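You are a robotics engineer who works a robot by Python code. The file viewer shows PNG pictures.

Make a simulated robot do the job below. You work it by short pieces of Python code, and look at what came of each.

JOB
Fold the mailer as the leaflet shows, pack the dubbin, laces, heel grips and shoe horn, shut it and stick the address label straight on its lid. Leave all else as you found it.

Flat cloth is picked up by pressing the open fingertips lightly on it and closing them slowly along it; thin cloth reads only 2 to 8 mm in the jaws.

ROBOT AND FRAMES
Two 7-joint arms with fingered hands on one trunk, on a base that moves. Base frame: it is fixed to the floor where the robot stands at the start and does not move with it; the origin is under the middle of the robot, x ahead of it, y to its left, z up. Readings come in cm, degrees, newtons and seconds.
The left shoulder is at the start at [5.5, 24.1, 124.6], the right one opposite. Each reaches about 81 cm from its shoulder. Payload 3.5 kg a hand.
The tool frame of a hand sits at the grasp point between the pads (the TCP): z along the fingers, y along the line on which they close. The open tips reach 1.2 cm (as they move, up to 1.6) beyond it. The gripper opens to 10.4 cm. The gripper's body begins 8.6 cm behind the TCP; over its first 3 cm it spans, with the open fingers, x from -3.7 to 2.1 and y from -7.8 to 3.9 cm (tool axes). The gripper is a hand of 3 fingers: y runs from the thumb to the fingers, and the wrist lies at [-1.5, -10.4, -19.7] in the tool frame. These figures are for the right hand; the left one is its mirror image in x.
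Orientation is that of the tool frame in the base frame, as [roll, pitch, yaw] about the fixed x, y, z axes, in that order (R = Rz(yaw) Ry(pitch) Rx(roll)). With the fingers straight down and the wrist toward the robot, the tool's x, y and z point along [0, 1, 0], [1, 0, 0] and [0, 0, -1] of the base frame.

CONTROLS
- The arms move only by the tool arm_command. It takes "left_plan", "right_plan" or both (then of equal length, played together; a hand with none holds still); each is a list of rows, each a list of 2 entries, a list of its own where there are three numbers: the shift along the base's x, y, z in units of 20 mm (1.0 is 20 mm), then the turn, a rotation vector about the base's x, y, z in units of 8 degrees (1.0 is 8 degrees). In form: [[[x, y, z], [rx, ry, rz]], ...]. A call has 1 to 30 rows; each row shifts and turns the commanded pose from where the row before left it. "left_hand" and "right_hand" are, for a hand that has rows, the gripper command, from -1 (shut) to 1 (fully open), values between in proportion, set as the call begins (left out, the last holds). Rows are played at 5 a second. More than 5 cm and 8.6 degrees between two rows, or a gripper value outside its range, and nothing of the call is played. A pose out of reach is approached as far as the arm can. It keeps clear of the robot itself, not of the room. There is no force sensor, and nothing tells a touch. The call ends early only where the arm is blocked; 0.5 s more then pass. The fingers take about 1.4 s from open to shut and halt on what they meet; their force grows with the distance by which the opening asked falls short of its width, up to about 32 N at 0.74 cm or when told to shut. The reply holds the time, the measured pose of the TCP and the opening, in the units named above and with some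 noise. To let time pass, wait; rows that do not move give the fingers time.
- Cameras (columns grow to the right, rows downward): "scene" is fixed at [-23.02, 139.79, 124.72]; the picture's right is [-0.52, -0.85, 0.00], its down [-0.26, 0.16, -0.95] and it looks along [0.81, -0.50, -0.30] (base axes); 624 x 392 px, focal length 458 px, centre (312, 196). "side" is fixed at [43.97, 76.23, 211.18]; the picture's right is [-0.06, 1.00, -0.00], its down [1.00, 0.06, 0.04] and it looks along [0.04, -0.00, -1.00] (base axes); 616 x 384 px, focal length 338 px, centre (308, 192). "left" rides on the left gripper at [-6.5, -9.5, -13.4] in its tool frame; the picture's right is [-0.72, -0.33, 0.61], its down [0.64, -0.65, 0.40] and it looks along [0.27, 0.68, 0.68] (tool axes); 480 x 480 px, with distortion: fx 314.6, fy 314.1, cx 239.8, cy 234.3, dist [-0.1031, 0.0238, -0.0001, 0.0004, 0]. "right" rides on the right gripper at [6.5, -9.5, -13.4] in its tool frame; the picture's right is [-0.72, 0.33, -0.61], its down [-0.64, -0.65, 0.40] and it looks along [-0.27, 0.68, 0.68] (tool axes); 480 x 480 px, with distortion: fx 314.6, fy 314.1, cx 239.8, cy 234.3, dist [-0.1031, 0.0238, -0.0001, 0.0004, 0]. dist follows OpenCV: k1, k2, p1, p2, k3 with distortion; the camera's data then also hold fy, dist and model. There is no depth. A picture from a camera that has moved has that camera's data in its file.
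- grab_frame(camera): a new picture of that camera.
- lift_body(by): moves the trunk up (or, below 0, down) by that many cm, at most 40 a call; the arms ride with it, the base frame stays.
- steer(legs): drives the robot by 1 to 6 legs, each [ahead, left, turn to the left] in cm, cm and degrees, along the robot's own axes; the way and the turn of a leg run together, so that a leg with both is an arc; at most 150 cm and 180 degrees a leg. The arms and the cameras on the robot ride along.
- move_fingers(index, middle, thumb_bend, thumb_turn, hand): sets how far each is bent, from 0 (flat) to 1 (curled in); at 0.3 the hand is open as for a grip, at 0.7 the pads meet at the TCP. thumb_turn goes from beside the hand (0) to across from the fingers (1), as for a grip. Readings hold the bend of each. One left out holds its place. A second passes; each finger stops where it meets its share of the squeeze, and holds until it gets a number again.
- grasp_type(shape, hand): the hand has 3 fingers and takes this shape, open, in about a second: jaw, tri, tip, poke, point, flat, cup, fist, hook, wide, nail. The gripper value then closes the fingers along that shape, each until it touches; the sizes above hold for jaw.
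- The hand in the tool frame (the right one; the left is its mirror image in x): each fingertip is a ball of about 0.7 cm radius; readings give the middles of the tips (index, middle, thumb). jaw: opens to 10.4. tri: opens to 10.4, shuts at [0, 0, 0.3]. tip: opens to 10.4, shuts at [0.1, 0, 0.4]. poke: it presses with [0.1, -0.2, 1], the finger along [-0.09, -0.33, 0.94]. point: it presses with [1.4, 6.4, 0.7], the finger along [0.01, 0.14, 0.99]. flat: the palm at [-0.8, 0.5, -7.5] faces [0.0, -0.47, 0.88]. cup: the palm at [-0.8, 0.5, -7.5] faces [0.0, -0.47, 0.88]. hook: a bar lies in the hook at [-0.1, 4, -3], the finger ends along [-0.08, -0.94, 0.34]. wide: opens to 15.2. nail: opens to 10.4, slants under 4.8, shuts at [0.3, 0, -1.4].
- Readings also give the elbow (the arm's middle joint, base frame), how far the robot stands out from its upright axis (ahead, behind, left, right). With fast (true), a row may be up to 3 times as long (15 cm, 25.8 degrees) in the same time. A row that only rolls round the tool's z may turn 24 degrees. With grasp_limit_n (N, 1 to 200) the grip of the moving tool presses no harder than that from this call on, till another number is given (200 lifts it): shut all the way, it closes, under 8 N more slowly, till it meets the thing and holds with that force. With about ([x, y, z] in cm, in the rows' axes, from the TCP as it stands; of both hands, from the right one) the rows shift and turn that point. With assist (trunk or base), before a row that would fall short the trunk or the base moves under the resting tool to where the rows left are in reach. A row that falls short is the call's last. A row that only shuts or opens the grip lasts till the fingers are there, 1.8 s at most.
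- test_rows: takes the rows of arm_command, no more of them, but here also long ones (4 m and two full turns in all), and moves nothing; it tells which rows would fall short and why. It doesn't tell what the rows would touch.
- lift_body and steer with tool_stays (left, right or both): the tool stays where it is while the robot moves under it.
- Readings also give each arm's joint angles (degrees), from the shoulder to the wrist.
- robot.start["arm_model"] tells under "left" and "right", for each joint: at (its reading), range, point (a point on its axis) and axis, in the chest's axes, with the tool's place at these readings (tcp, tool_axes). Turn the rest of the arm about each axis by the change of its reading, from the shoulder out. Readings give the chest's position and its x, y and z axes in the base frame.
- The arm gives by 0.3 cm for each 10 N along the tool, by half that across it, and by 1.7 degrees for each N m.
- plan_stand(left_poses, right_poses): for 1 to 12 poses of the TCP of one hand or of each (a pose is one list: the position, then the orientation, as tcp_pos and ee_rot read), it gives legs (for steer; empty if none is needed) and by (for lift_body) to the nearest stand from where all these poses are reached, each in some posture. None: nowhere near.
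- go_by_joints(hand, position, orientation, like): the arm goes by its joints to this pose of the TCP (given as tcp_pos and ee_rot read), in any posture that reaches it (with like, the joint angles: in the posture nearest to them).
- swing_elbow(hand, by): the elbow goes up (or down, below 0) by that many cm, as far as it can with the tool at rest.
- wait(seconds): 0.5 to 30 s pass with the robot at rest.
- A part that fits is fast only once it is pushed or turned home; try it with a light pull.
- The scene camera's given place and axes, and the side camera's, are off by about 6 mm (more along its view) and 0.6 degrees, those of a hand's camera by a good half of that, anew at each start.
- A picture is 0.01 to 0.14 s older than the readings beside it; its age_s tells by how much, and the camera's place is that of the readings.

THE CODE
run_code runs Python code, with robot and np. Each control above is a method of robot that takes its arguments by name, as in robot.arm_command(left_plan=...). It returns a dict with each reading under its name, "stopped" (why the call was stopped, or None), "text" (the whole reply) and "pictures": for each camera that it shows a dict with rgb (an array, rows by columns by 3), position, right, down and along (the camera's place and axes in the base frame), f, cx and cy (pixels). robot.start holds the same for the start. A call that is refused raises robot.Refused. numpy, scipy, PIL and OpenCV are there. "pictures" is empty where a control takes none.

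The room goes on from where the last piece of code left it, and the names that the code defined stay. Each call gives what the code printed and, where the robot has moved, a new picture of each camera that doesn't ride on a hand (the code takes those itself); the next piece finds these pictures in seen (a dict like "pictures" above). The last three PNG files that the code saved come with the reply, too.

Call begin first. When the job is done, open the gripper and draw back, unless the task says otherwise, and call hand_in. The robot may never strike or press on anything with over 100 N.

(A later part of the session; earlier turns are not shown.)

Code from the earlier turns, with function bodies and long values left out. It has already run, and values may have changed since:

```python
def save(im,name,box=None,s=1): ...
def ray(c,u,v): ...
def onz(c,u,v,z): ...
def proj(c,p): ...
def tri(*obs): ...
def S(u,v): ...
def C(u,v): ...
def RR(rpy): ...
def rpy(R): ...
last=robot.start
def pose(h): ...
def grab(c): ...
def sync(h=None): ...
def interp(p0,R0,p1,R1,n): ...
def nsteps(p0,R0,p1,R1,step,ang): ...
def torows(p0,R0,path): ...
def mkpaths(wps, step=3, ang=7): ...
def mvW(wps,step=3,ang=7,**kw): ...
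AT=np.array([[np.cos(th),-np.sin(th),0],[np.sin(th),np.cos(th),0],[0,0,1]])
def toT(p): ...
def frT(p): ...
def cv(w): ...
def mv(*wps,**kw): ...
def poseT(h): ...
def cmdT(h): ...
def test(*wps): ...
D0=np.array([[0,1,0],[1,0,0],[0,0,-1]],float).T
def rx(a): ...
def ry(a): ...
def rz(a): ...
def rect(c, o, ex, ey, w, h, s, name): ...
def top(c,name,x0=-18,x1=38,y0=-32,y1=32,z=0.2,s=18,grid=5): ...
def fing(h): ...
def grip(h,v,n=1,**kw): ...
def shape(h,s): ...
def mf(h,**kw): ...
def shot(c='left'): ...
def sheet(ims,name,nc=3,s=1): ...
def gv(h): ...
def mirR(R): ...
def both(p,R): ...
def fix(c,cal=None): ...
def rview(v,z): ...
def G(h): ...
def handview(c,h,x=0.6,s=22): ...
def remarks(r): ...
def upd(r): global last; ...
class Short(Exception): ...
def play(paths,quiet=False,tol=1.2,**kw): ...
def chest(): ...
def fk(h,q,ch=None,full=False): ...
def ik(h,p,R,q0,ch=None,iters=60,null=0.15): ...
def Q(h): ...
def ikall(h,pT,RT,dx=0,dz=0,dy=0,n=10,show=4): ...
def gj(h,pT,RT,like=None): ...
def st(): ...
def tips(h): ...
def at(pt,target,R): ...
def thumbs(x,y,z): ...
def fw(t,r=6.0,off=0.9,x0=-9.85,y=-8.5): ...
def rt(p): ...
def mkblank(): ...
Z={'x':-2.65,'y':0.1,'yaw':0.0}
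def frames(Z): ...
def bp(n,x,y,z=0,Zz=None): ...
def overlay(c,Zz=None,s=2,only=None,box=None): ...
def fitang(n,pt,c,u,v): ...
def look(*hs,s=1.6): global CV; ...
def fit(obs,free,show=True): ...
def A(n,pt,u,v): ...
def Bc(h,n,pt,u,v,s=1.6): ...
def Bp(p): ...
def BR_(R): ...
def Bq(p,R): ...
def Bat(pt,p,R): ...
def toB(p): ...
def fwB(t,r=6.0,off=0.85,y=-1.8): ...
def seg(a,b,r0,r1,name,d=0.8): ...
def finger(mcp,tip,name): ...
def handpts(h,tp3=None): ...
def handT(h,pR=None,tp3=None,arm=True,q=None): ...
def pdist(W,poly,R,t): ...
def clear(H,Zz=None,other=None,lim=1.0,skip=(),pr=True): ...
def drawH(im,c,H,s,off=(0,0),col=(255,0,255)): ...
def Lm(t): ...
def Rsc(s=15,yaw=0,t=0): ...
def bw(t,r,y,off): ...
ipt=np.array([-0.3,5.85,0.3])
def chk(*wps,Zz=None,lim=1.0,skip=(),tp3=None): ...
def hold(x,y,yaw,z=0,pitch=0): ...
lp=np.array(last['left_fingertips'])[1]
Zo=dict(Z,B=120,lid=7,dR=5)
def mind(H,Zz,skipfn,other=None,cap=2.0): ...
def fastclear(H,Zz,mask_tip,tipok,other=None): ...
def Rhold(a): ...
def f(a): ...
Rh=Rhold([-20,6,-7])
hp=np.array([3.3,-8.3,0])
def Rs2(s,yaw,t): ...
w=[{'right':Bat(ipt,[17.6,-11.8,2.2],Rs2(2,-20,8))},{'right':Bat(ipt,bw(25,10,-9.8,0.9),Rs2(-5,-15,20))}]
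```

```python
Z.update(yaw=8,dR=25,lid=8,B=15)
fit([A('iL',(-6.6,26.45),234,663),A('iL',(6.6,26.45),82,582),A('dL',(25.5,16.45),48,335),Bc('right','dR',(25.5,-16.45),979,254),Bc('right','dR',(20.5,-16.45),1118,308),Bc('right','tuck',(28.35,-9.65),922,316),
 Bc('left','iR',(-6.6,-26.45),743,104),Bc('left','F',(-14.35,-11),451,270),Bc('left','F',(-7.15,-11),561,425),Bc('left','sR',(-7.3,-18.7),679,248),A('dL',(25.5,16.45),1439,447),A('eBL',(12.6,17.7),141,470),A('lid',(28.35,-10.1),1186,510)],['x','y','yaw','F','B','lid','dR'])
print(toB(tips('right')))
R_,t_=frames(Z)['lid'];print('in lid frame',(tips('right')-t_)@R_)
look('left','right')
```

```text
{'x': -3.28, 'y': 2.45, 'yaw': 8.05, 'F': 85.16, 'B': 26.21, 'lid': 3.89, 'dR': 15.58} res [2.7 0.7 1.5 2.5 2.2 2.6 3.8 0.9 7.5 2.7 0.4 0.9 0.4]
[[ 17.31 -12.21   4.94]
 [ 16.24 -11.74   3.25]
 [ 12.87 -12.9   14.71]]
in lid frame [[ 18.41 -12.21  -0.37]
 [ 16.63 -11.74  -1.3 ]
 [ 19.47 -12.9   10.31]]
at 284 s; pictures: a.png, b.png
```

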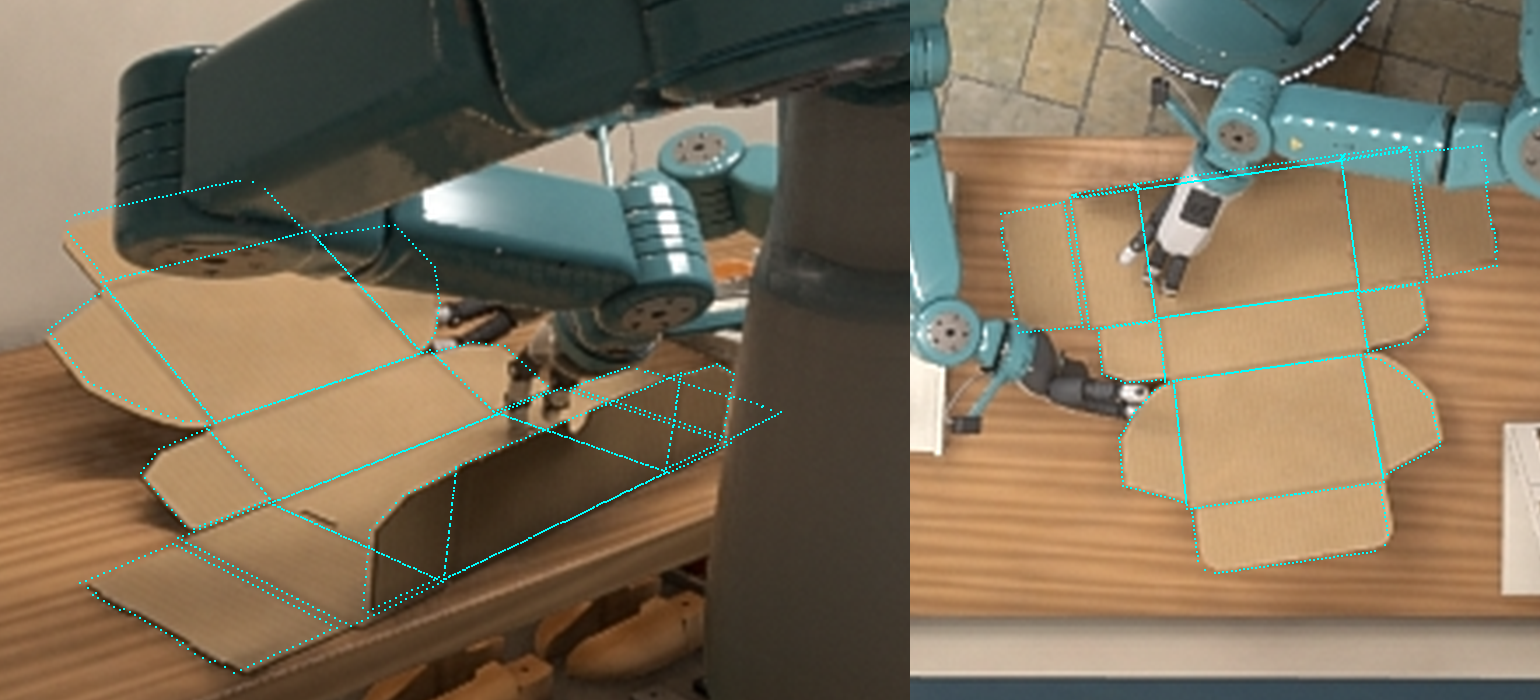

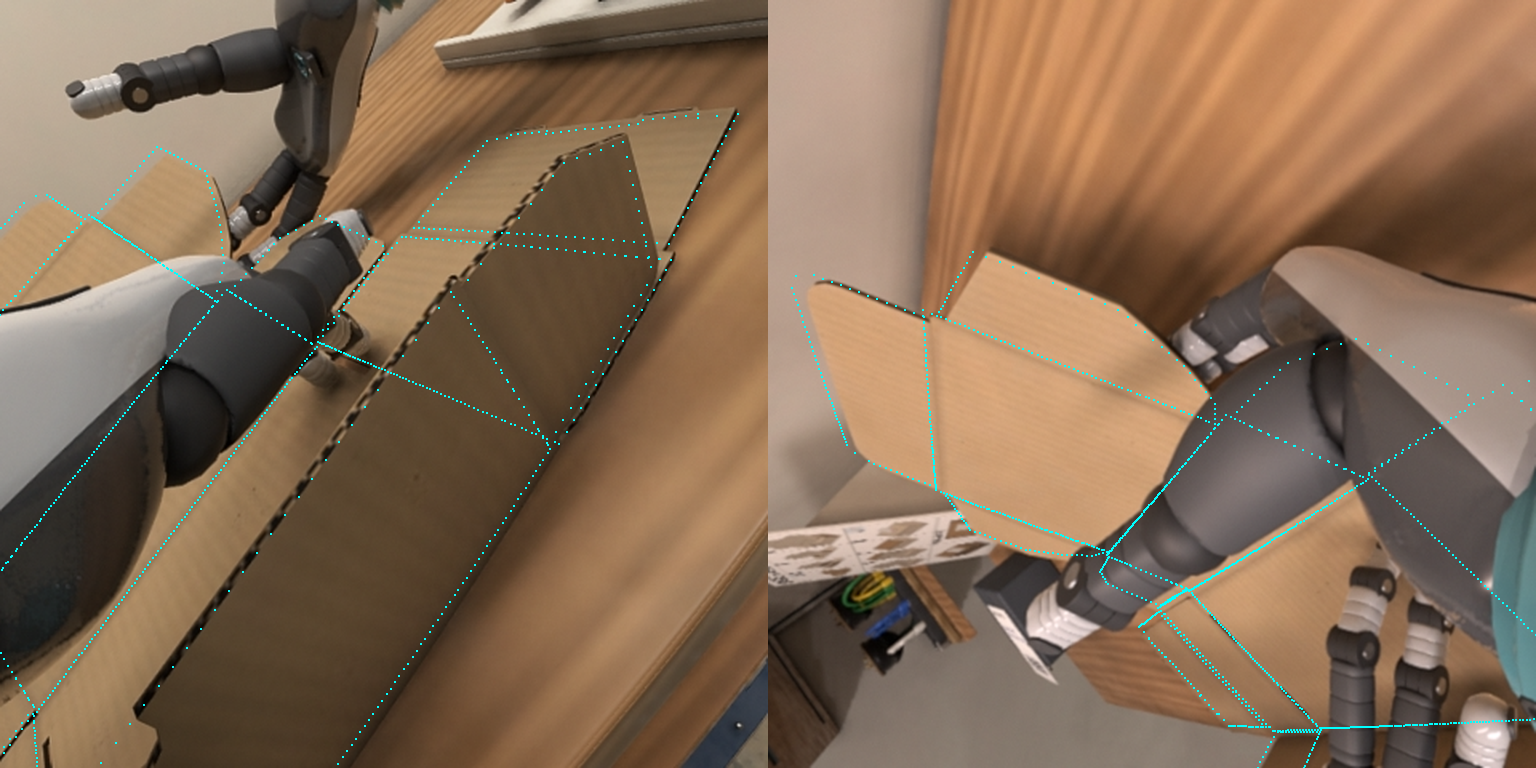

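```python
for h in('left','right'): print(h,poseT(h)[0]-cmdT(h)[0],fing(h));print(toB(tips(h)))
fit([Bc('left','iR',(-6.6,-26.45),736,109),Bc('left','F',(-14.35,-11),453,277),Bc('left','F',(-7.15,-11),560,430),Bc('left','sR',(-7.3,-18.7),674,255),Bc('left','eFR',(-12.6,-17.7),626,134),
 A('iL',(-6.6,26.45),243,667),A('iL',(6.6,26.45),88,587),A('dL',(25.5,16.45),47,338),Bc('right','dR',(25.5,-16.45),988,253),Bc('right','dR',(20.5,-16.45),1122,306),Bc('right','tuck',(28.35,-9.65),928,319),
 A('dL',(25.5,16.45),1440,441),A('eBL',(12.6,17.7),144,474),A('lid',(28.35,-10.1),1188,509)],['x','y','yaw','F','B','lid','dR','z','roll','pitch'])
```

```text
left [0.11 0.02 0.15] ('fingers', 4.29, [0.23, 0.24, 0.33, 0.13], [[-0.69, 6.79, -0.01], [0.79, 6.96, 0.14], [-4.02, 5.68, -4.71]])
[[  2.67 -11.05   1.3 ]
 [  3.5   -9.84   1.01]
 [ -0.11 -12.75   6.18]]
right [ 0.08 -0.09  0.1 ] ('jaw', 10.04, [0.39, 0.3, 0.3, 0.97], [[0.6, 4.72, 0.45], [-1.07, 5.92, 0.28], [0.19, -6.02, 0.18]])
[[ 17.31 -12.21   4.94]
 [ 16.24 -11.74   3.25]
 [ 12.87 -12.9   14.71]]
{'x': -3.53, 'y': 2.25, 'yaw': 8.92, 'F': 85.85, 'B': 23.97, 'lid': 7.78, 'dR': 15.71, 'z': 0.1, 'roll': 0.28, 'pitch': 0.71} res [1.  1.2 7.5 1.1 1.9 1.7 0.4 1.5 4.6 1.7 0.9 0.3 1.3 0.5]
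at 284 s; pictures: none, as the robot has not moved
```

```python
Z.update(z=0.05,roll=0,pitch=0,x=-3.45,y=2.3,yaw=8.7)
p,R=cmdT('left');mv({'left':(p+[0,0,-0.35],R)});print(toB(tips('left')))
it=np.array(last['right_fingertips'][0]);tB=toB(tips('right')[0]);R0=rz(-Z['yaw'])@cmdT('right')[1]
def arc(d,k=0.65): 
    c=np.array([7.15,0,0.05]);return {'right':Bat(it,c+ry(-d)@(tB-c),ry(-k*d)@R0)}
for d in(25,55):
    clear(handT('right',arc(d)['right']),dict(Z,B=22+d,lid=10,dR=20),handT('left'))
test(*[arc(d) for d in(20,40,55)])
mv(*[arc(d) for d in range(3,28,3)]);print(toB(tips('left')),fing('right'))
Z.update(B=48,lid=10,dR=20);look('left','right')
```

```text
left at [-5.29 -5.34  0.07] err [0.07 0.02 0.19] ang 1.2 w 4.24 t 284.8
[[  2.67 -10.98   1.18]
 [  3.52 -10.27   1.  ]
 [ -0.08 -12.59   5.89]]
    {'idxT/dR': 0.1, 'mid2/dR': 0.3, 'midT/dR': 0.3, 'mid1/eBR': 0.4, 'mid2/eBR': 0.4, 'idx2/dR': 0.4, 'idx1/dR': 0.8, 'midT/lid': 0.9}
    {'mid2/dR': -0.1, 'midT/dR': -0.1, 'idxT/dR': 0.1, 'idx2/dR': 0.3, 'mid1/eBR': 0.6, 'idx1/dR': 0.6, 'mid2/eBR': 0.7, 'midT/lid': 0.9, 'mid1/dR': 0.9}
every row is in reach
right fingertips at the last pose, as now bent (base frame): [[62.7, 68.2, 93.2], [62.4, 68.6, 91.3], [53.4, 65.5, 98.6]]
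right at [ 8.76 -8.72 12.34] err [-0.1  -0.02  0.11] ang 0.1 w 10.06 t 287.1
[[  2.53 -11.18   1.39]
 [  3.57  -9.66   0.93]
 [ -0.3  -12.78   6.2 ]] ('jaw', 10.06, [0.37, 0.3, 0.33, 0.97], [[0.61, 4.87, 0.51], [-1.07, 5.92, 0.28], [0.19, -6.02, 0.18]])
at 287 s; pictures: scene, side, a.png, b.png
```

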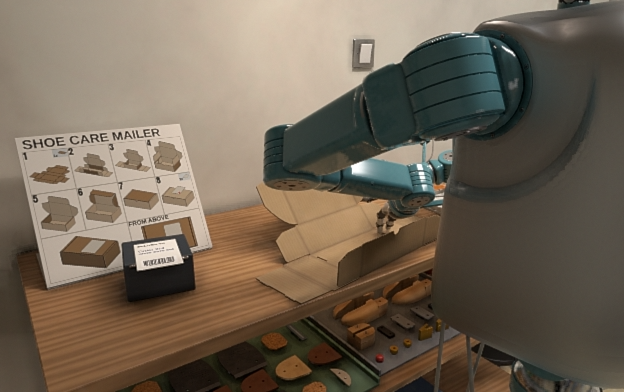

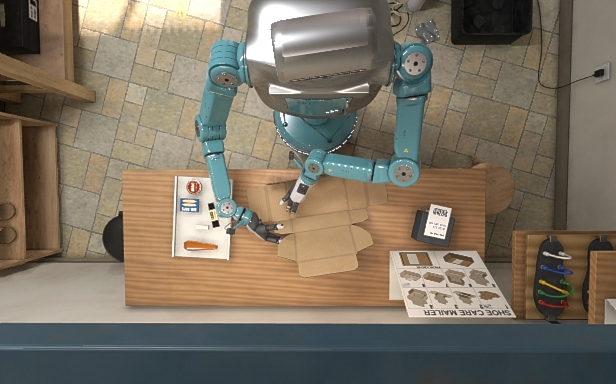

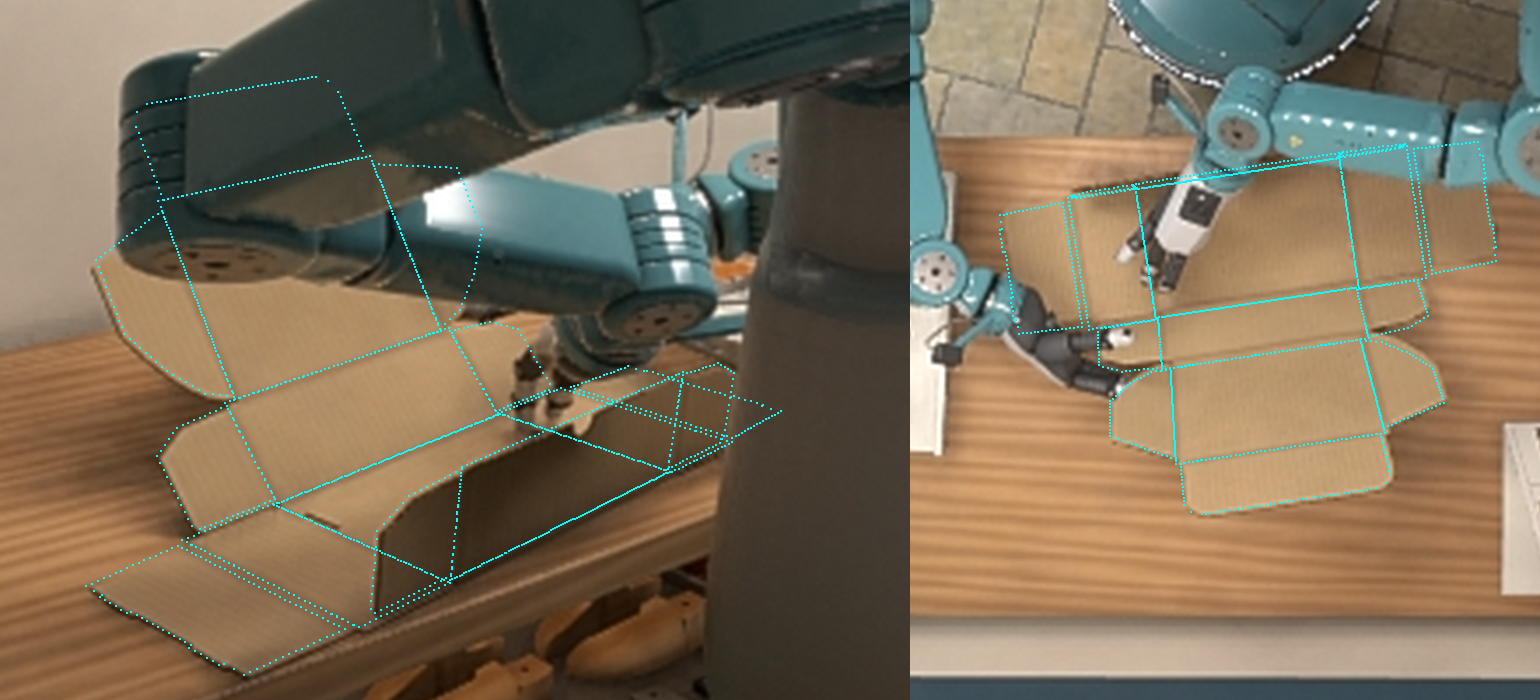

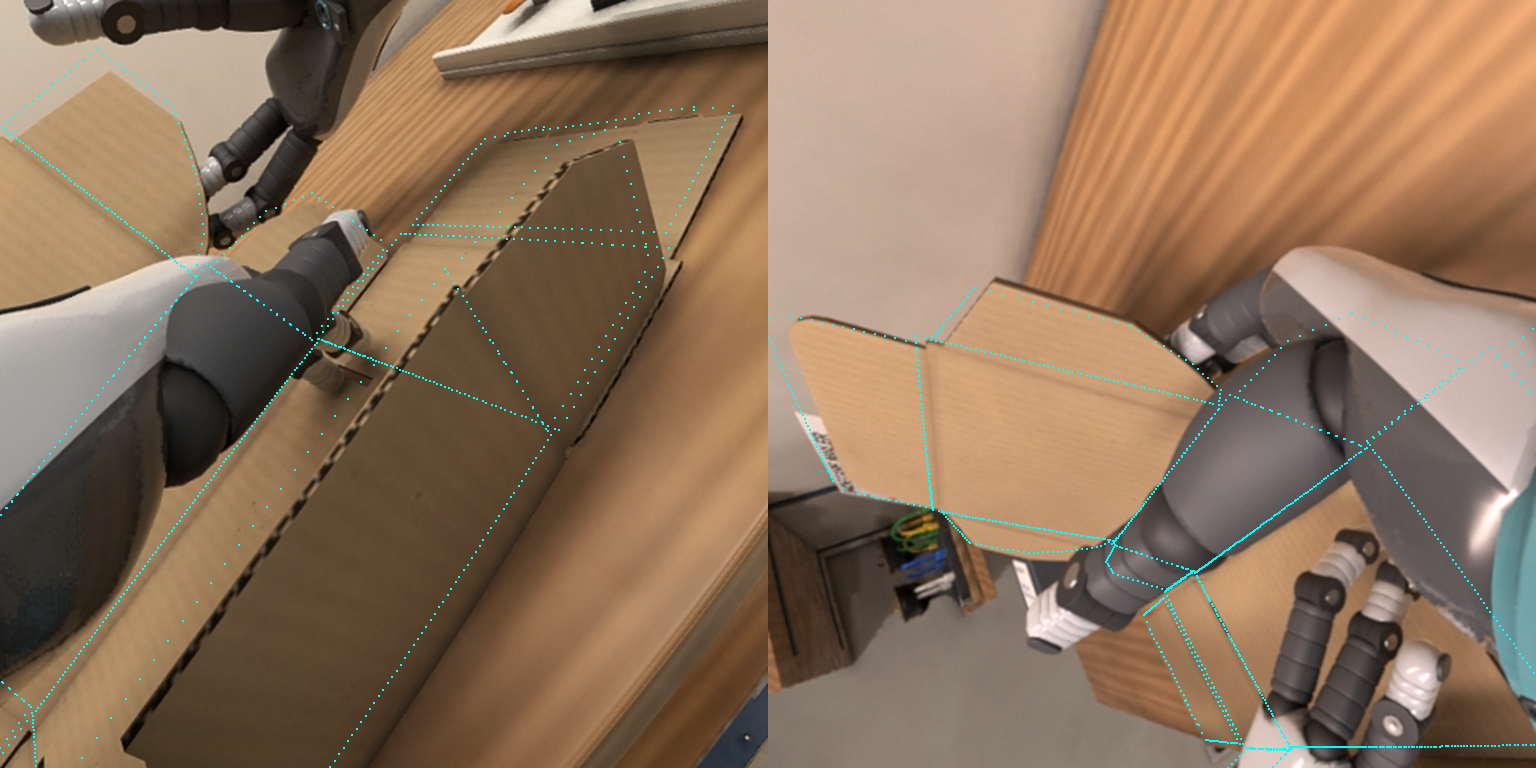

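```python
mv(*[arc(d) for d in range(30,61,3)]);print(toB(tips('left')),fing('right'))
Z.update(B=79,lid=12,dR=24);look('left','right')
```

```text
right at [ 2.13 -9.79 13.22] err [ 0.09 -0.05  0.14] ang 0.3 w 10.05 t 289.8
[[  2.72 -10.94   1.05]
 [  3.79  -9.42   0.86]
 [ -0.07 -12.59   5.86]] ('jaw', 10.05, [0.37, 0.3, 0.33, 0.97], [[0.58, 4.88, 0.5], [-1.07, 5.92, 0.28], [0.19, -6.02, 0.18]])
at 290 s; pictures: scene, side, a.png, b.png
```

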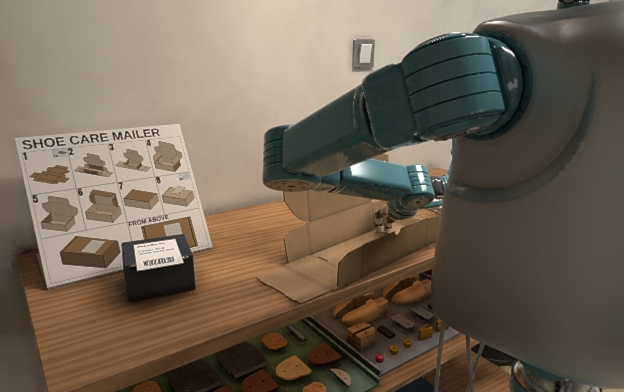

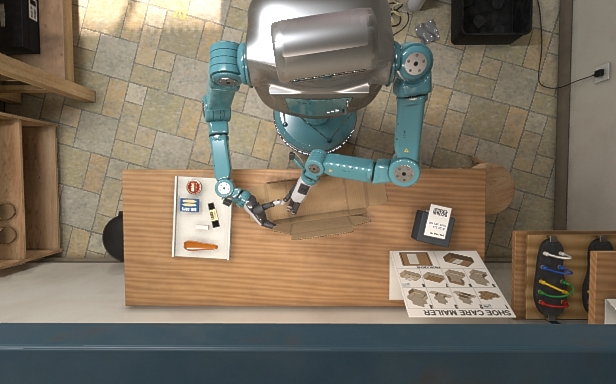

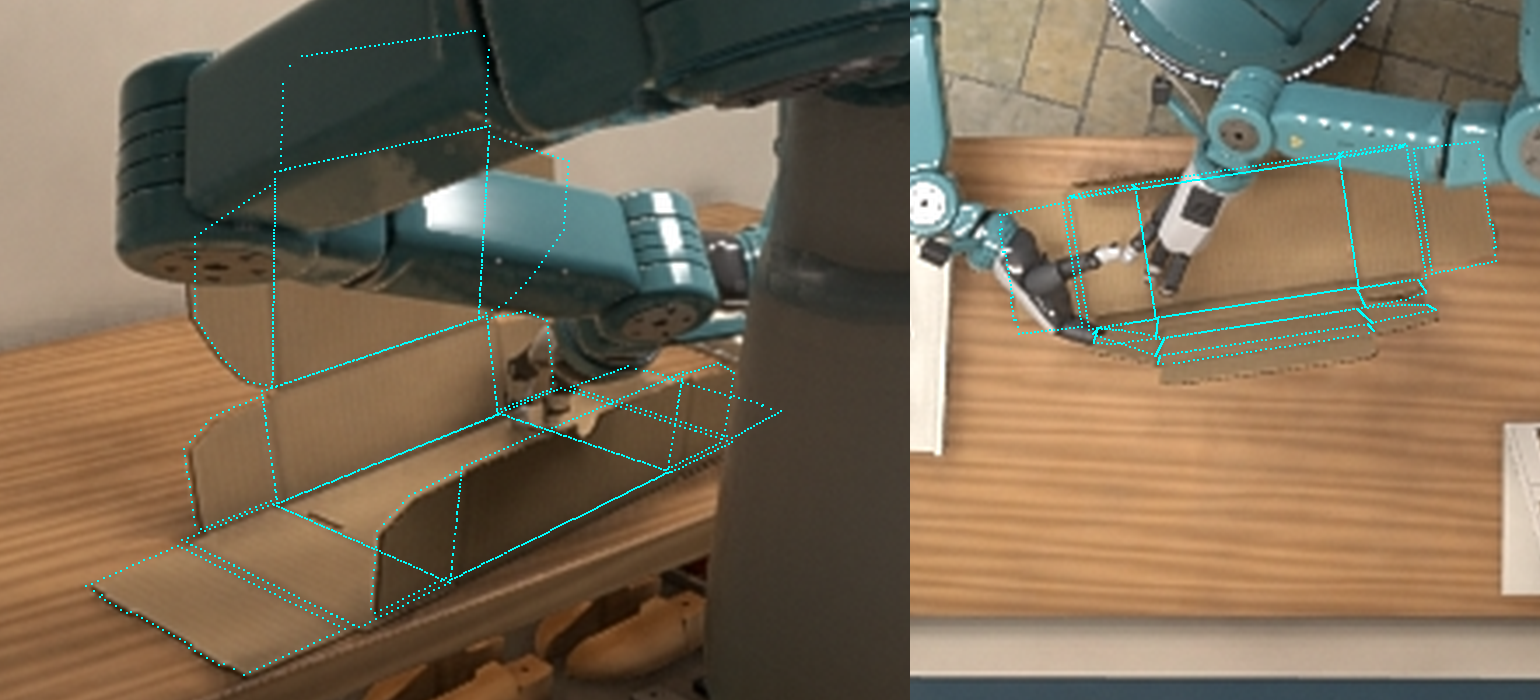

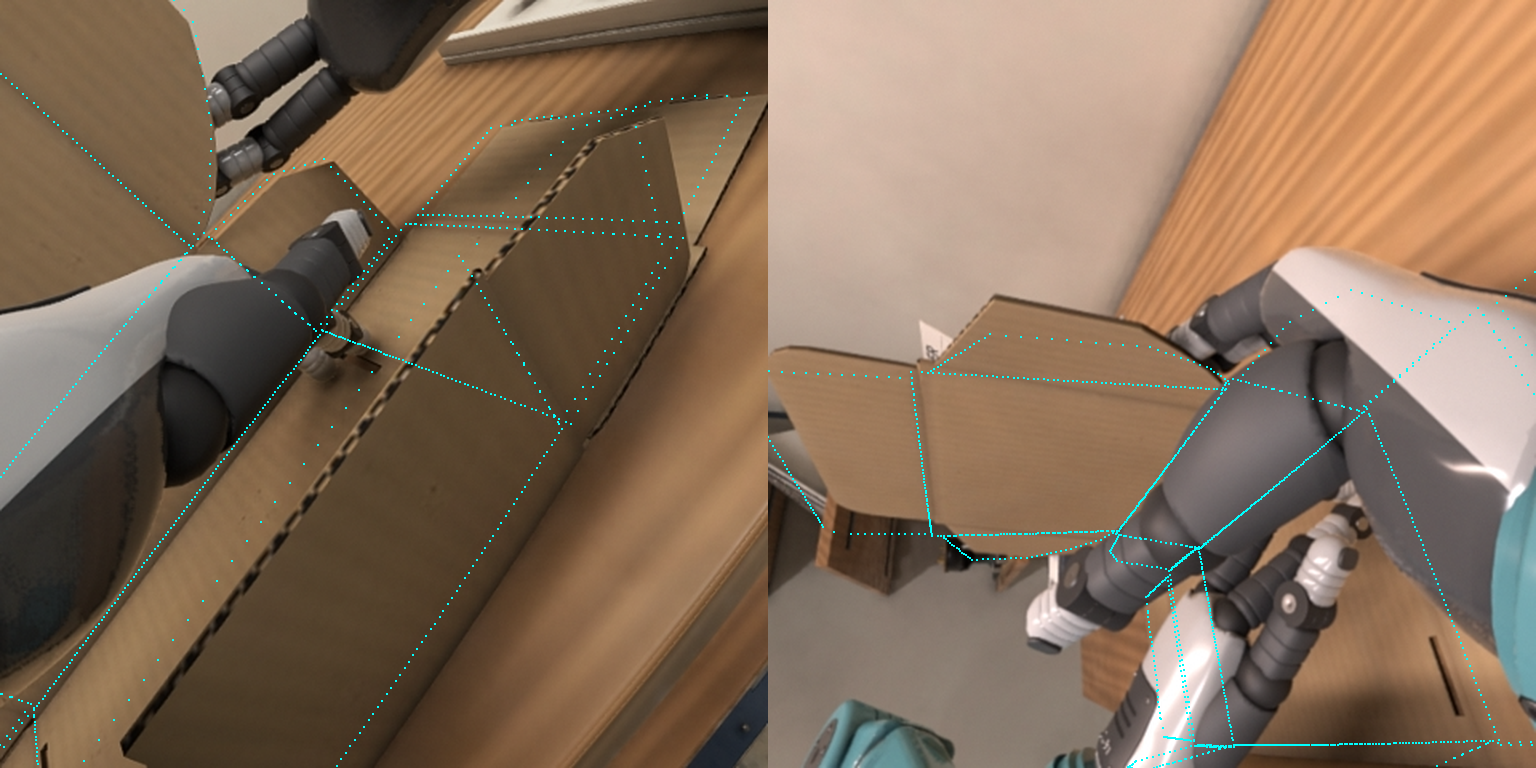

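```python
fit([Bc('left','F',(-14.35,-11),478,273),Bc('left','F',(-7.15,-11),585,441),Bc('left','sR',(-7.3,-18.7),706,249),Bc('left','eFR',(-12.6,-17.7),663,117),Bc('left','eBR',(12.6,-17.7),333,162),
 A('iL',(-6.6,26.45),243,671),A('iL',(6.6,26.45),88,587),A('dL',(25.5,16.45),187,238),Bc('right','dR',(25.5,-16.45),993,297),Bc('right','dR',(20.5,-16.45),1145,325),Bc('right','tuck',(28.35,-9.65),912,368),
 A('eBL',(12.6,17.7),187,451),A('tuck',(35.05,0),1270,370)],['x','y','yaw','F','B','lid','dR'])
tB=toB(tips('right')[0]);R0=rz(-Z['yaw'])@cmdT('right')[1];it=np.array(last['right_fingertips'][0]);B0=Z['B'];print(tB,toB(tips('left')))
for k in(0,0.3,0.6):
  print('k',k)
  for d in(20,42):
    Zz=dict(Z,B=B0+d-1,lid=Z['lid']+2,dR=Z['dR']+3);clear(handT('right',arc(d,k)['right']),Zz,handT('left'),lim=0.5)
clear(handT('left'),dict(Z,B=120,lid=9,dR=15),lim=1)
```

```text
{'x': -4.14, 'y': 2.42, 'yaw': 7.86, 'F': 86.26, 'B': 78.48, 'lid': 7.07, 'dR': 14.17} res [0.9 5.2 1.6 1.3 1.6 2.3 0.5 0.8 2.4 0.7 2.  0.1 1.6]
[  9.13 -12.4   11.48] [[  3.55 -11.11   1.05]
 [  4.6   -9.58   0.86]
 [  0.78 -12.8    5.86]]
k 0
    {'mid2/dR': -0.8, 'midT/dR': -0.7, 'idxT/dR': -0.1, 'idx2/dR': -0.0, 'idx1/dR': 0.2, 'mid1/dR': 0.4}
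    {'mid2/dR': -0.5, 'midT/dR': -0.5, 'idx2/dR': -0.2, 'idxT/dR': -0.1, 'idx1/dR': -0.1, 'mid2/other': 0.1, 'midT/other': 0.2, 'mid1/dR': 0.3}
k 0.3
    {'mid2/dR': -0.6, 'midT/dR': -0.5, 'idxT/dR': -0.1, 'idx2/dR': 0.0, 'idx1/dR': 0.3, 'wrist/tray': 0.4}
    {'wrist/tray': -1.4, 'midT/dR': -0.9, 'mid2/dR': -0.8, 'fore/tray': -0.6, 'idxT/dR': -0.1, 'idx2/dR': -0.1, 'idx1/dR': 0.1, 'mid2/other': 0.1, 'mid1/dR': 0.3, 'midT/other': 0.3}
k 0.6
    {'wrist/tray': -1.3, 'fore/tray': -0.5, 'mid2/dR': -0.4, 'midT/dR': -0.3, 'idxT/dR': -0.1, 'idx2/dR': 0.1, 'idx1/dR': 0.4}
    {'wrist/tray': -3.1, 'wrist/table': -2.4, 'fore/tray': -2.3, 'fore/table': -1.6, 'mid2/dR': -0.7, 'midT/dR': -0.6, 'idxT/dR': -0.1, 'idx2/dR': -0.0, 'idx1/dR': 0.3, 'mid2/other': 0.4, 'mid1/dR': 0.5}
    {'fore/tuck': -2.8, 'palm/lid': -0.3, 'mid1/lid': -0.2, 'midT/floor': -0.1, 'wrist/tuck': -0.0, 'idxT/floor': 0.1, 'idxT/sR': 0.1, 'midT/table': 0.2, 'mid2/B': 0.3, 'mid1/B': 0.3, 'idxT/table': 0.3, 'idx1/lid': 0.4, 'idx1/B': 0.6, 'idx2/B': 0.7, 'midT/B': 0.8, 'idx1/eBR': 0.8, 'idx1/dR': 0.8, 'idx2/eBR': 0.9, 'thT/dR': 0.9, 'midT/sR': 1.0}
at 290 s; pictures: none, as the robot has not moved
```

```python
st()
Zz=dict(Z,B=120,lid=9,dR=15)
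for q0 in([45,10,-75,100,0,-70,70],[30,5,-60,100,-10,-65,60],[15,-5,-45,100,-20,-55,50]):
    q,e,mg=ik('left',*pose('left'),q0,null=0.0);print(np.round(q),round(e,1),toT(fk('left',q,None,True)[2][3]))
    clear(handT('left',poseT('left'),q=q),Zz,lim=1.5,skip=('mid1','idx1','midT','idxT','mid2','idx2','thT'))
```

```text
base [6.84, 76.17, 3.3] chest [-43.19   2.65  39.4 ] [-30.7, 44.7]
left [-5.24 -5.3   0.03] [  73.9    9.3 -108.1  102.2   15.6  -68.2   98.7] elbow [-13.9   28.97  26.7 ]
right [ 2.13 -9.79 13.22] [ 13.3  22.3  -7.9  90.3 107.7 -52.2  41.8] elbow [-35.1  -32.42  11.45]
[ 45.  11. -77. 102.   3. -73.  67.] 0.0 [-22.31  29.62  15.72]
    {'palm/lid': -0.3, 'wrist/tuck': -0.0, 'fore/tuck': 0.8, 'palm/F': 1.3, 'palm/dR': 1.4, 'wrist/lid': 1.5}
[ 32.   6. -64. 102.  -3. -73.  52.] 0.0 [-27.29  27.45  12.3 ]
    {'palm/lid': -0.3, 'wrist/tuck': -0.0, 'fore/tuck': 0.8, 'palm/F': 1.3, 'palm/dR': 1.4, 'wrist/lid': 1.5}
[ 20.  -2. -50. 102. -10. -71.  36.] 0.0 [-32.62  23.7   10.28]
    {'palm/lid': -0.3, 'wrist/tuck': -0.0, 'fore/tuck': 0.8, 'palm/F': 1.3, 'palm/dR': 1.4, 'wrist/lid': 1.5}
at 290 s; pictures: none, as the robot has not moved
```

```python
upd(robot.swing_elbow(hand='left',by=-11));st();print(poseT('left')[0]-cmdT('left')[0],toB(tips('left')))
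mv(*[arc(d,0.05) for d in range(3,28,3)]);print(toB(tips('left')),fing('right'))
Z.update(B=B0+26,lid=8,dR=15);look('left','right')
```

```text
base [6.84, 76.17, 3.3] chest [-43.27   2.77  39.3 ] [-30.7, 44.7]
left [-5.24 -5.2   0.42] [ 45.5  10.7 -77.4 102.7   3.  -73.8  67.6] elbow [-22.09  29.53  16.02]
right [ 2.1  -9.79 13.22] [ 13.4  22.4  -8.   90.3 107.7 -52.2  42. ] elbow [-35.28 -32.49  11.76]
[0.13 0.16 0.54] [[  3.54 -11.01   1.52]
 [  4.07  -9.99   0.89]
 [  0.82 -12.64   6.29]]
right at [ -3.2  -10.44  13.04] err [0.05 0.11 0.26] ang 0.7 w 10.35 t 293.9
[[  3.34 -11.66   1.55]
 [  4.33  -9.83   0.99]
 [  0.45 -13.24   6.33]] ('jaw', 10.35, [0.3, 0.29, 0.3, 0.97], [[0.6, 5.8, 0.29], [-1.05, 6.14, 0.32], [0.19, -6.02, 0.18]])
at 294 s; pictures: scene, side, a.png, b.png
```

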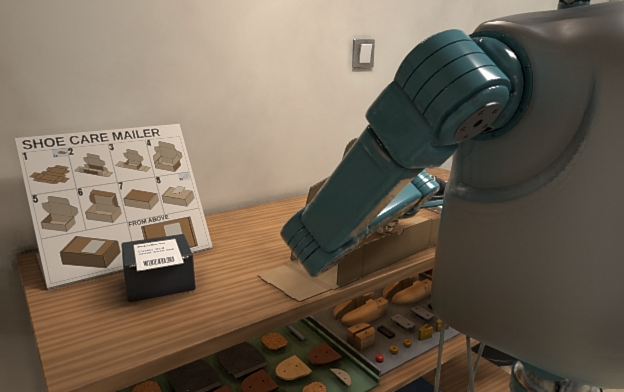

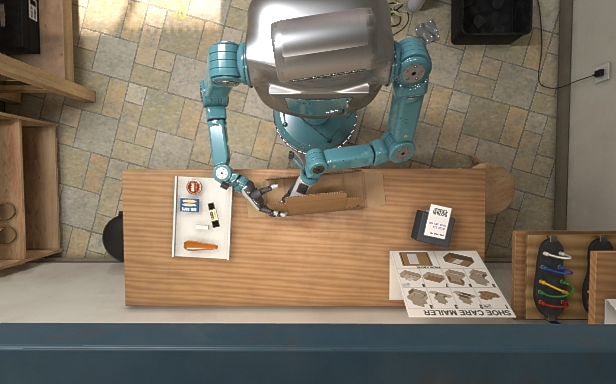

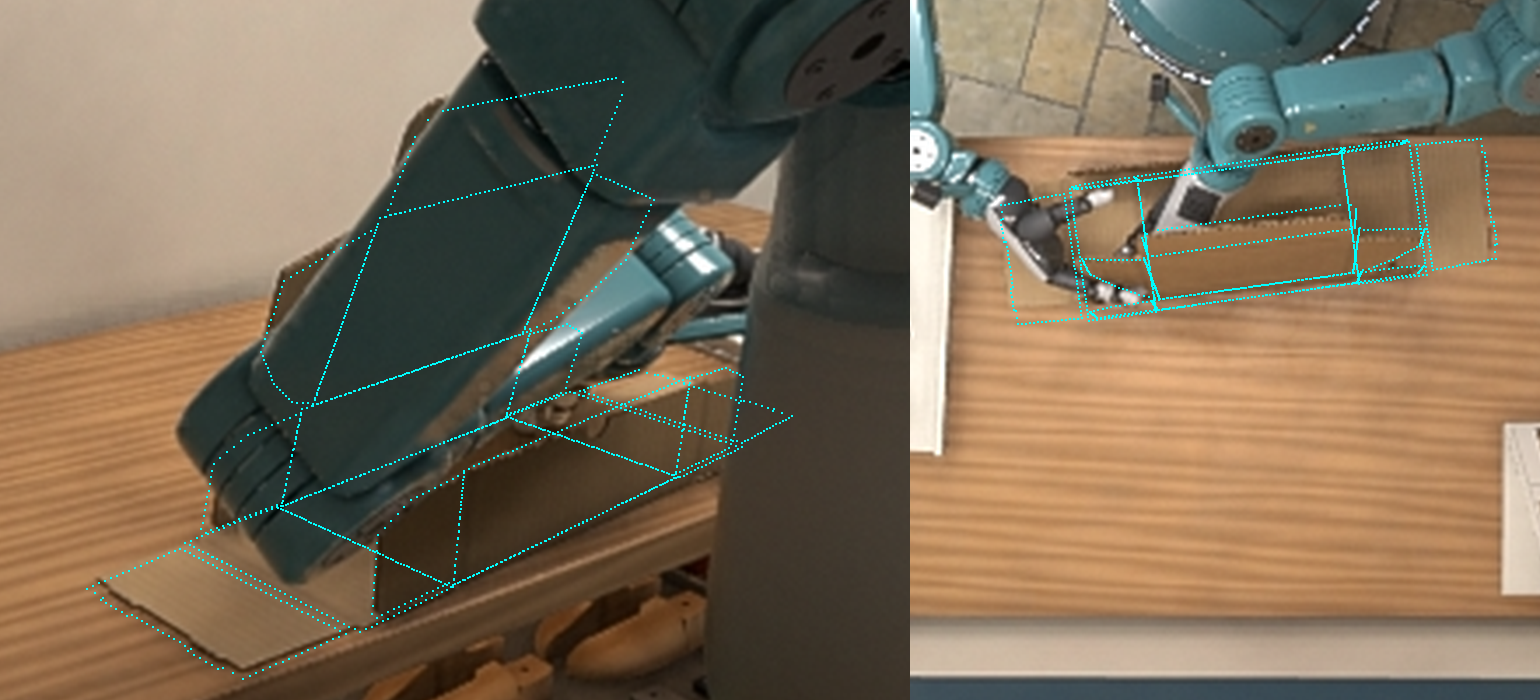

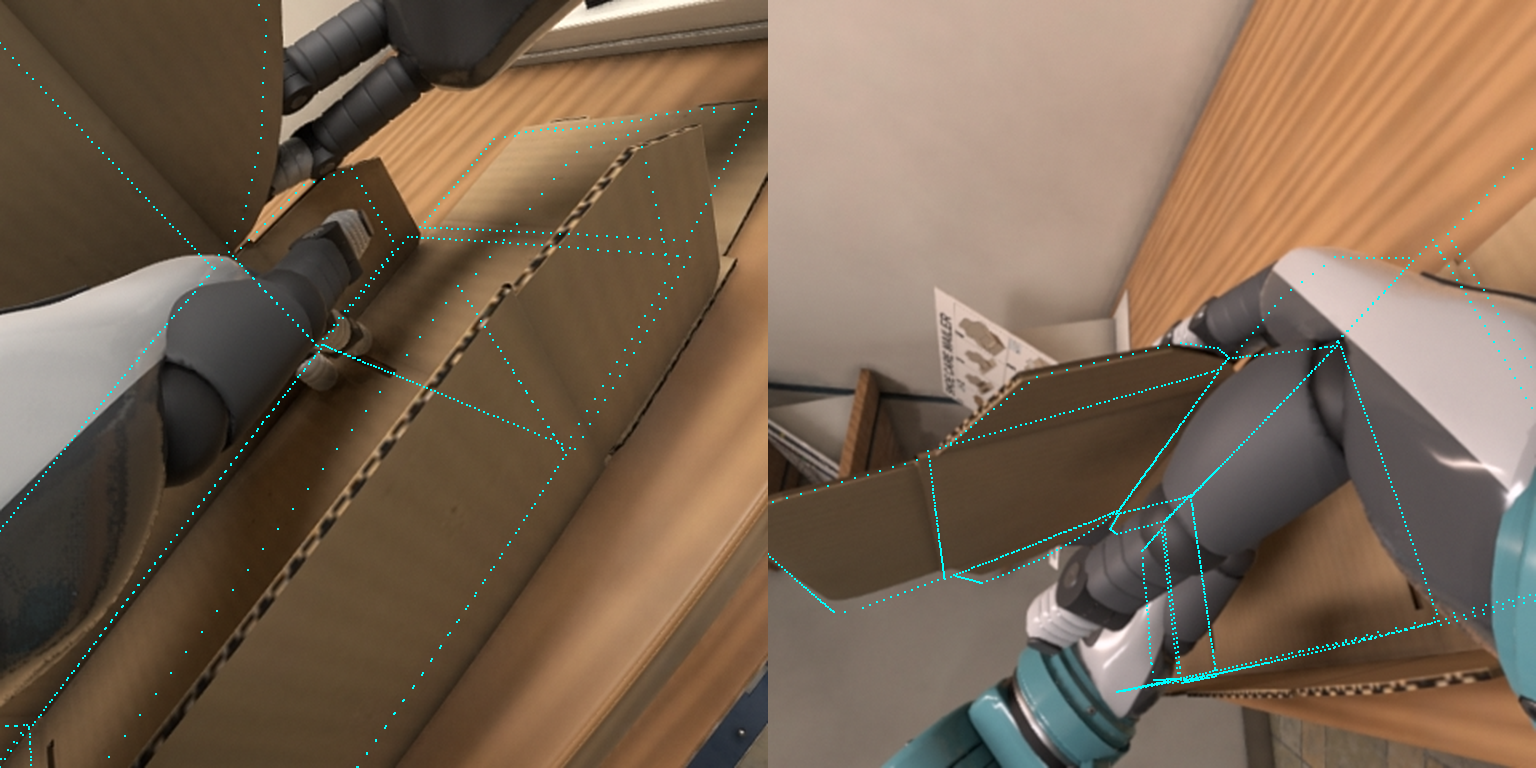

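```python
fit([Bc('left','F',(-14.35,-11),508,287),Bc('left','F',(-7.15,-11),606,462),Bc('left','sR',(-7.3,-18.7),737,259),Bc('left','eFR',(-12.6,-17.7),701,125),Bc('left','eBR',(12.6,-17.7),379,159),Bc('left','eBR',(7.65,-17.6),420,236),
 A('iL',(-6.6,26.45),243,667),A('iL',(6.6,26.45),98,578),A('dL',(25.5,16.45),281,267),Bc('right','dR',(25.5,-16.45),1018,374),Bc('right','tuck',(28.35,-9.65),920,459),
 A('tuck',(35.05,0),1255,227)],['x','y','yaw','F','B','lid','dR','pitch','z'])
print(toB(tips('left')),toB(tips('right')))
pl,Rl_=cmdT('left');tl=tips('left')[1];pm=np.array(last['left_fingertips'][1])
for pit in(0,6,12):
  for dx in(0,-1):
    Rn=rz(Z['yaw'])@ry(-pit)@rz(-Z['yaw'])@Rl_;print(pit,dx)
    clear(handT('left',at(pm,tl+[dx,0,0],Rn)),dict(Z,B=120,lid=8,dR=15),lim=0.6,skip=('floor','table','sR'))
```

```text
{'x': -4.75, 'y': 1.88, 'yaw': 5.58, 'F': 86.31, 'B': 105.37, 'lid': 3.04, 'dR': 10.58, 'pitch': -0.16, 'z': 0.06} res [1.  2.4 1.4 2.2 1.9 1.  2.3 1.6 1.8 1.3 1.4 3. ]
[[  4.46 -11.04   1.55]
 [  5.38  -9.18   0.99]
 [  1.63 -12.73   6.33]] [[  5.76 -11.77  10.97]
 [  5.3  -11.18   9.47]
 [ -4.88 -12.89  16.01]]
0 0
    {'palm/lid': -1.3, 'mid1/lid': -1.2, 'wrist/tuck': -0.9, 'mid1/B': -0.7, 'idx1/lid': -0.7, 'mid2/B': -0.6, 'idx2/B': -0.3, 'idx1/B': -0.3, 'fore/tuck': -0.1, 'thT/dR': -0.1, 'idx1/dR': -0.1, 'midT/B': 0.0, 'idx2/eBR': 0.1, 'idx1/eBR': 0.1, 'idxT/B': 0.4, 'idxT/eBR': 0.4, 'idx2/lid': 0.5, 'wrist/lid': 0.6, 'idx2/dR': 0.6}
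0 -1
    {'palm/lid': -0.5, 'mid1/lid': -0.4, 'wrist/tuck': -0.1, 'idx1/lid': 0.1, 'mid1/B': 0.2, 'mid2/B': 0.3, 'thT/dR': 0.4, 'idx1/B': 0.5, 'idx2/B': 0.6, 'idx1/dR': 0.6}
6 0
    {'palm/lid': -0.4, 'mid1/lid': -0.3, 'mid2/B': -0.2, 'mid1/B': -0.2, 'midT/B': 0.1, 'idx1/B': 0.1, 'idx2/B': 0.2, 'idx1/lid': 0.3, 'idx1/eBR': 0.4, 'idx1/dR': 0.4, 'idx2/eBR': 0.5, 'thT/dR': 0.5}
6 -1
    {'palm/lid': 0.4, 'mid1/lid': 0.5, 'palm/F': 0.6}
12 0
    {'palm/F': -0.7, 'mid1/B': 0.2, 'midT/B': 0.2, 'mid2/B': 0.2, 'mid1/lid': 0.5, 'palm/lid': 0.5, 'idx1/B': 0.6}
12 -1
    {'palm/F': -0.7, 'th1/F': -0.0}
at 294 s; pictures: none, as the robot has not moved
```

```python
Z.update(pitch=0,z=0.05)
tlc=pl+Rl_@pm
Rn=rz(Z['yaw'])@ry(-7)@rz(-Z['yaw'])@Rl_
w={'left':at(pm,tlc+[-0.15,0,0],Rn)};test(w);mv(w,ang=1.5);print(toB(tips('left')),toT(last['left_elbow']))
tB=toB(tips('right')[0]);R0=rz(-Z['yaw'])@cmdT('right')[1];it=np.array(last['right_fingertips'][0]);B0=Z['B']
w=[arc(d,0.0) for d in range(2,19,2)];test(w[-1])
clear(handT('right',w[-1]['right']),dict(Z,B=122),handT('left'),lim=0.5)
mv(*w);print(toB(tips('left')),fing('right'))
Z.update(B=B0+16,lid=5);look('left','right')
```

```text
every row is in reach
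left fingertips at the last pose, as now bent (base frame): [[55.7, 68.0, 82.6], [56.4, 70.0, 82.2], [52.9, 65.7, 87.1]]
left at [-5.31 -5.46 -0.35] err [ 0.11 -0.11  0.59] ang 1.8 w 4.27 t 295.4
[[  4.42 -10.71   1.45]
 [  5.27  -9.16   0.78]
 [  1.05 -12.41   5.86]] [-22.86  30.05  14.91]
every row is in reach
right fingertips at the last pose, as now bent (base frame): [[54.0, 66.4, 91.8], [53.1, 67.0, 90.5], [43.6, 63.7, 96.8]]
    {'midT/dR': -0.9, 'mid2/dR': -0.8, 'mid1/dR': -0.5, 'midT/lid': 0.2, 'idx2/dR': 0.2, 'idx1/dR': 0.2}
right at [ -6.35 -11.02  12.18] err [ 0.14 -0.22  0.29] ang 1.1 w 10.39 t 297.7
[[  4.07 -11.22   1.73]
 [  5.13  -9.17   1.03]
 [  0.59 -12.8    5.93]] ('jaw', 10.39, [0.3, 0.3, 0.3, 0.97], [[0.6, 5.8, 0.29], [-1.02, 5.89, 0.41], [0.03, -6.06, 0.25]])
at 298 s; pictures: scene, side, a.png, b.png
```

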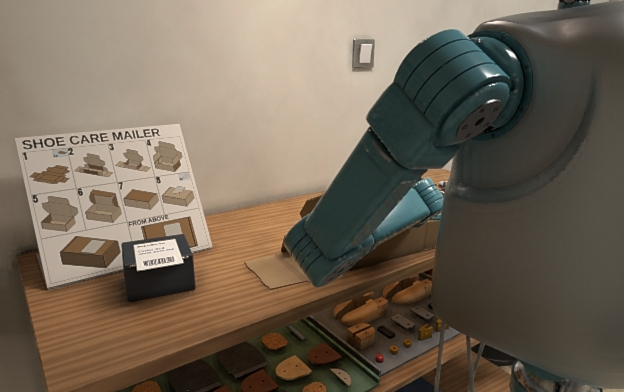

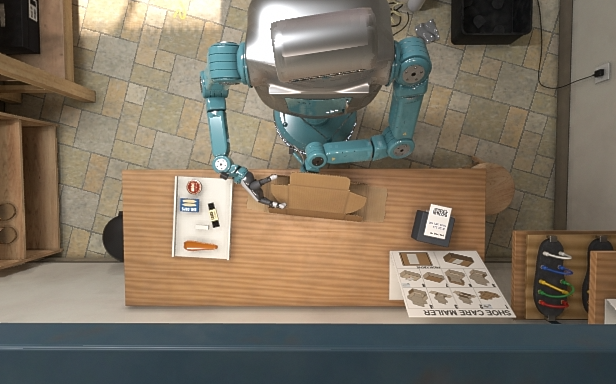

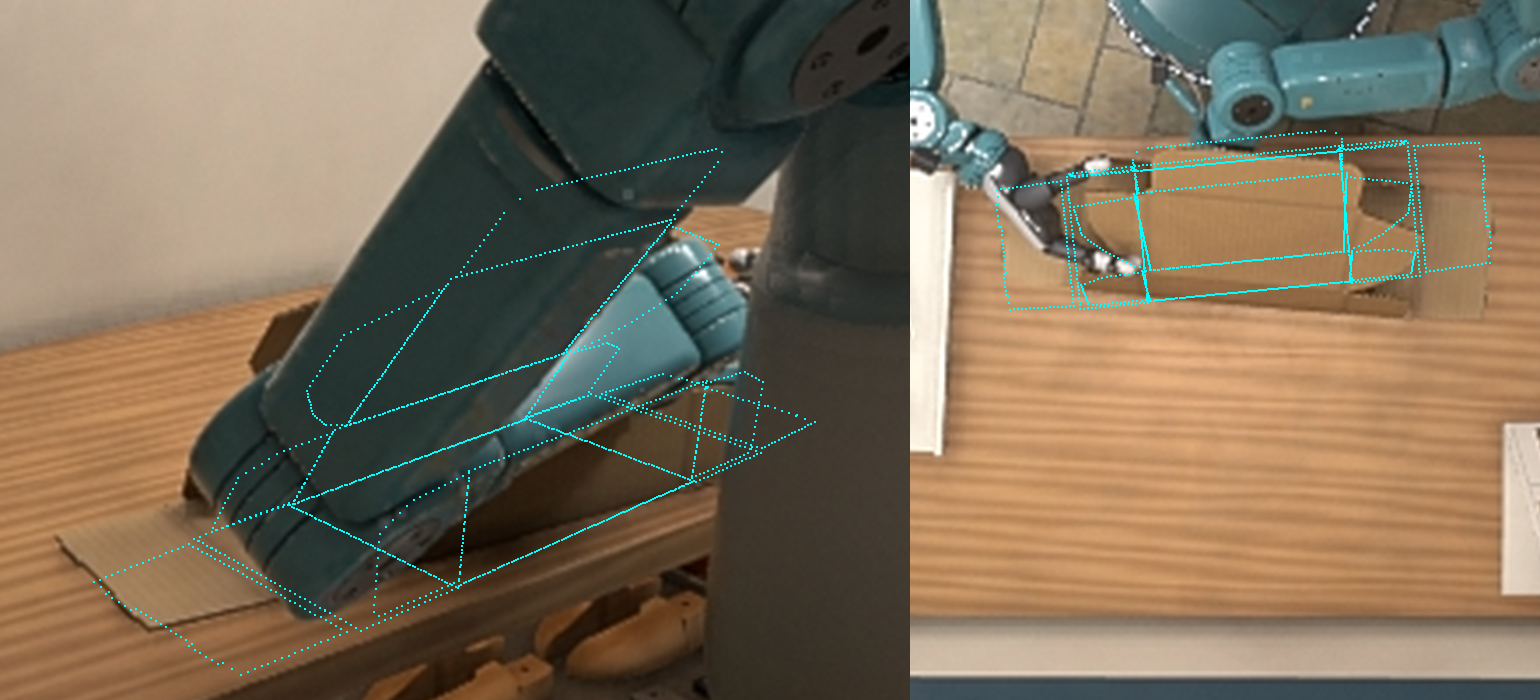

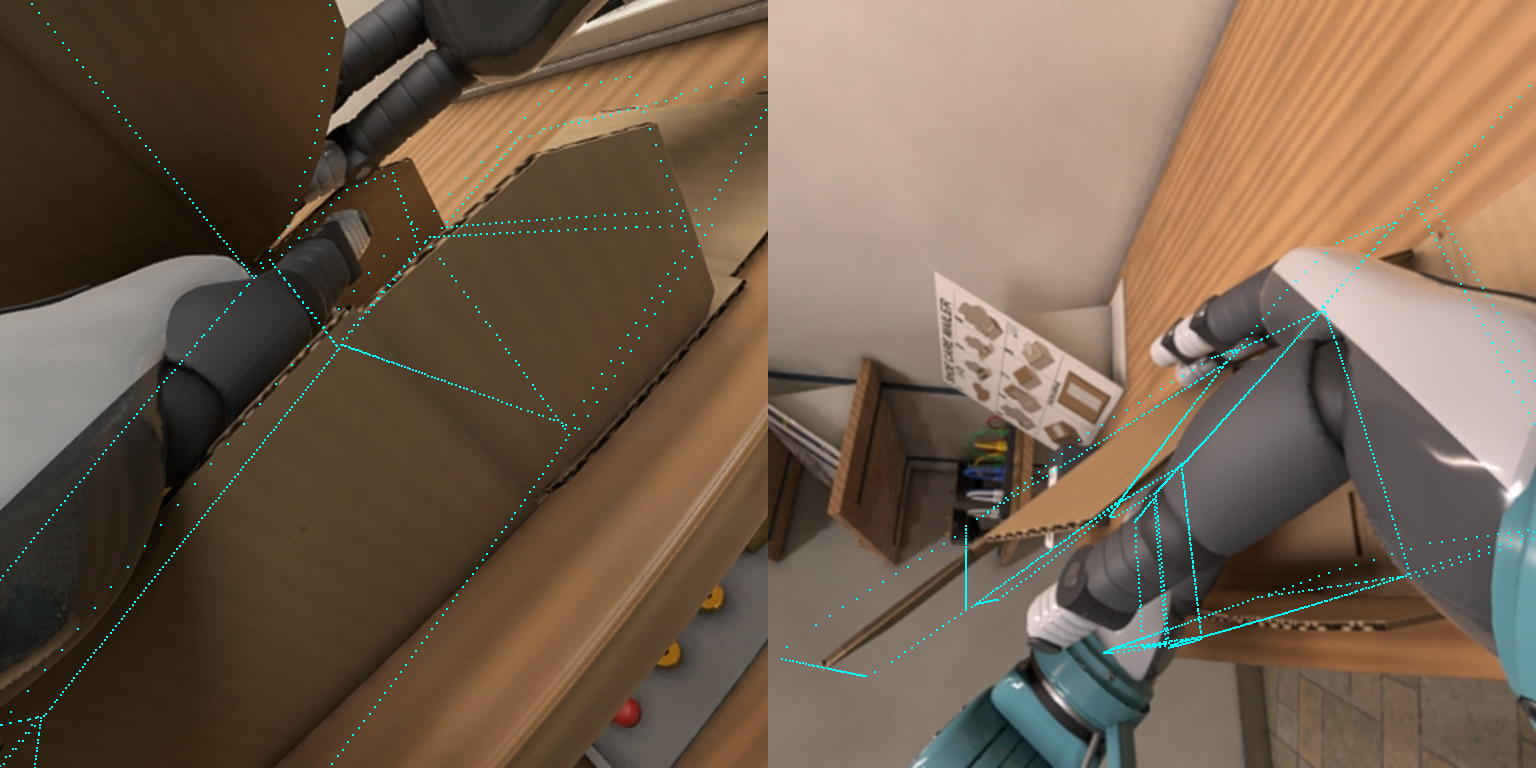

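```python
Z.update(yaw=-3,x=-3,B=118)
fit([Bc('left','F',(-14.35,-11),345,311),Bc('left','F',(-7.15,-11),535,503),Bc('left','sR',(-7.3,-18.7),744,281),Bc('left','eFR',(-12.6,-17.7),655,124),Bc('left','eBR',(12.6,-17.7),410,159),
 A('iL',(-6.6,26.45),149,630),A('iL',(6.6,26.45),55,536),A('dL',(25.5,16.45),277,316),A('dL',(20.5,16.45),249,362),Bc('right','tuck',(28.35,-9.65),980,545),A('iL',(6.6,26.45),1482,317),A('iL',(-6.6,26.45),1490,192),
 A('tuck',(35.05,0),1258,158)],['x','y','yaw','F','B','lid','pitch','z'])
look('left','right')
```

```text
{'x': -3.11, 'y': 2.4, 'yaw': -5.62, 'F': 85.04, 'B': 114.31, 'lid': 17.67, 'pitch': 0.69, 'z': -0.03} res [1.7 0.4 1.  2.3 1.5 2.  1.4 1.6 1.6 0.9 2.2 4.  1.9]
at 298 s; pictures: a.png, b.png
```

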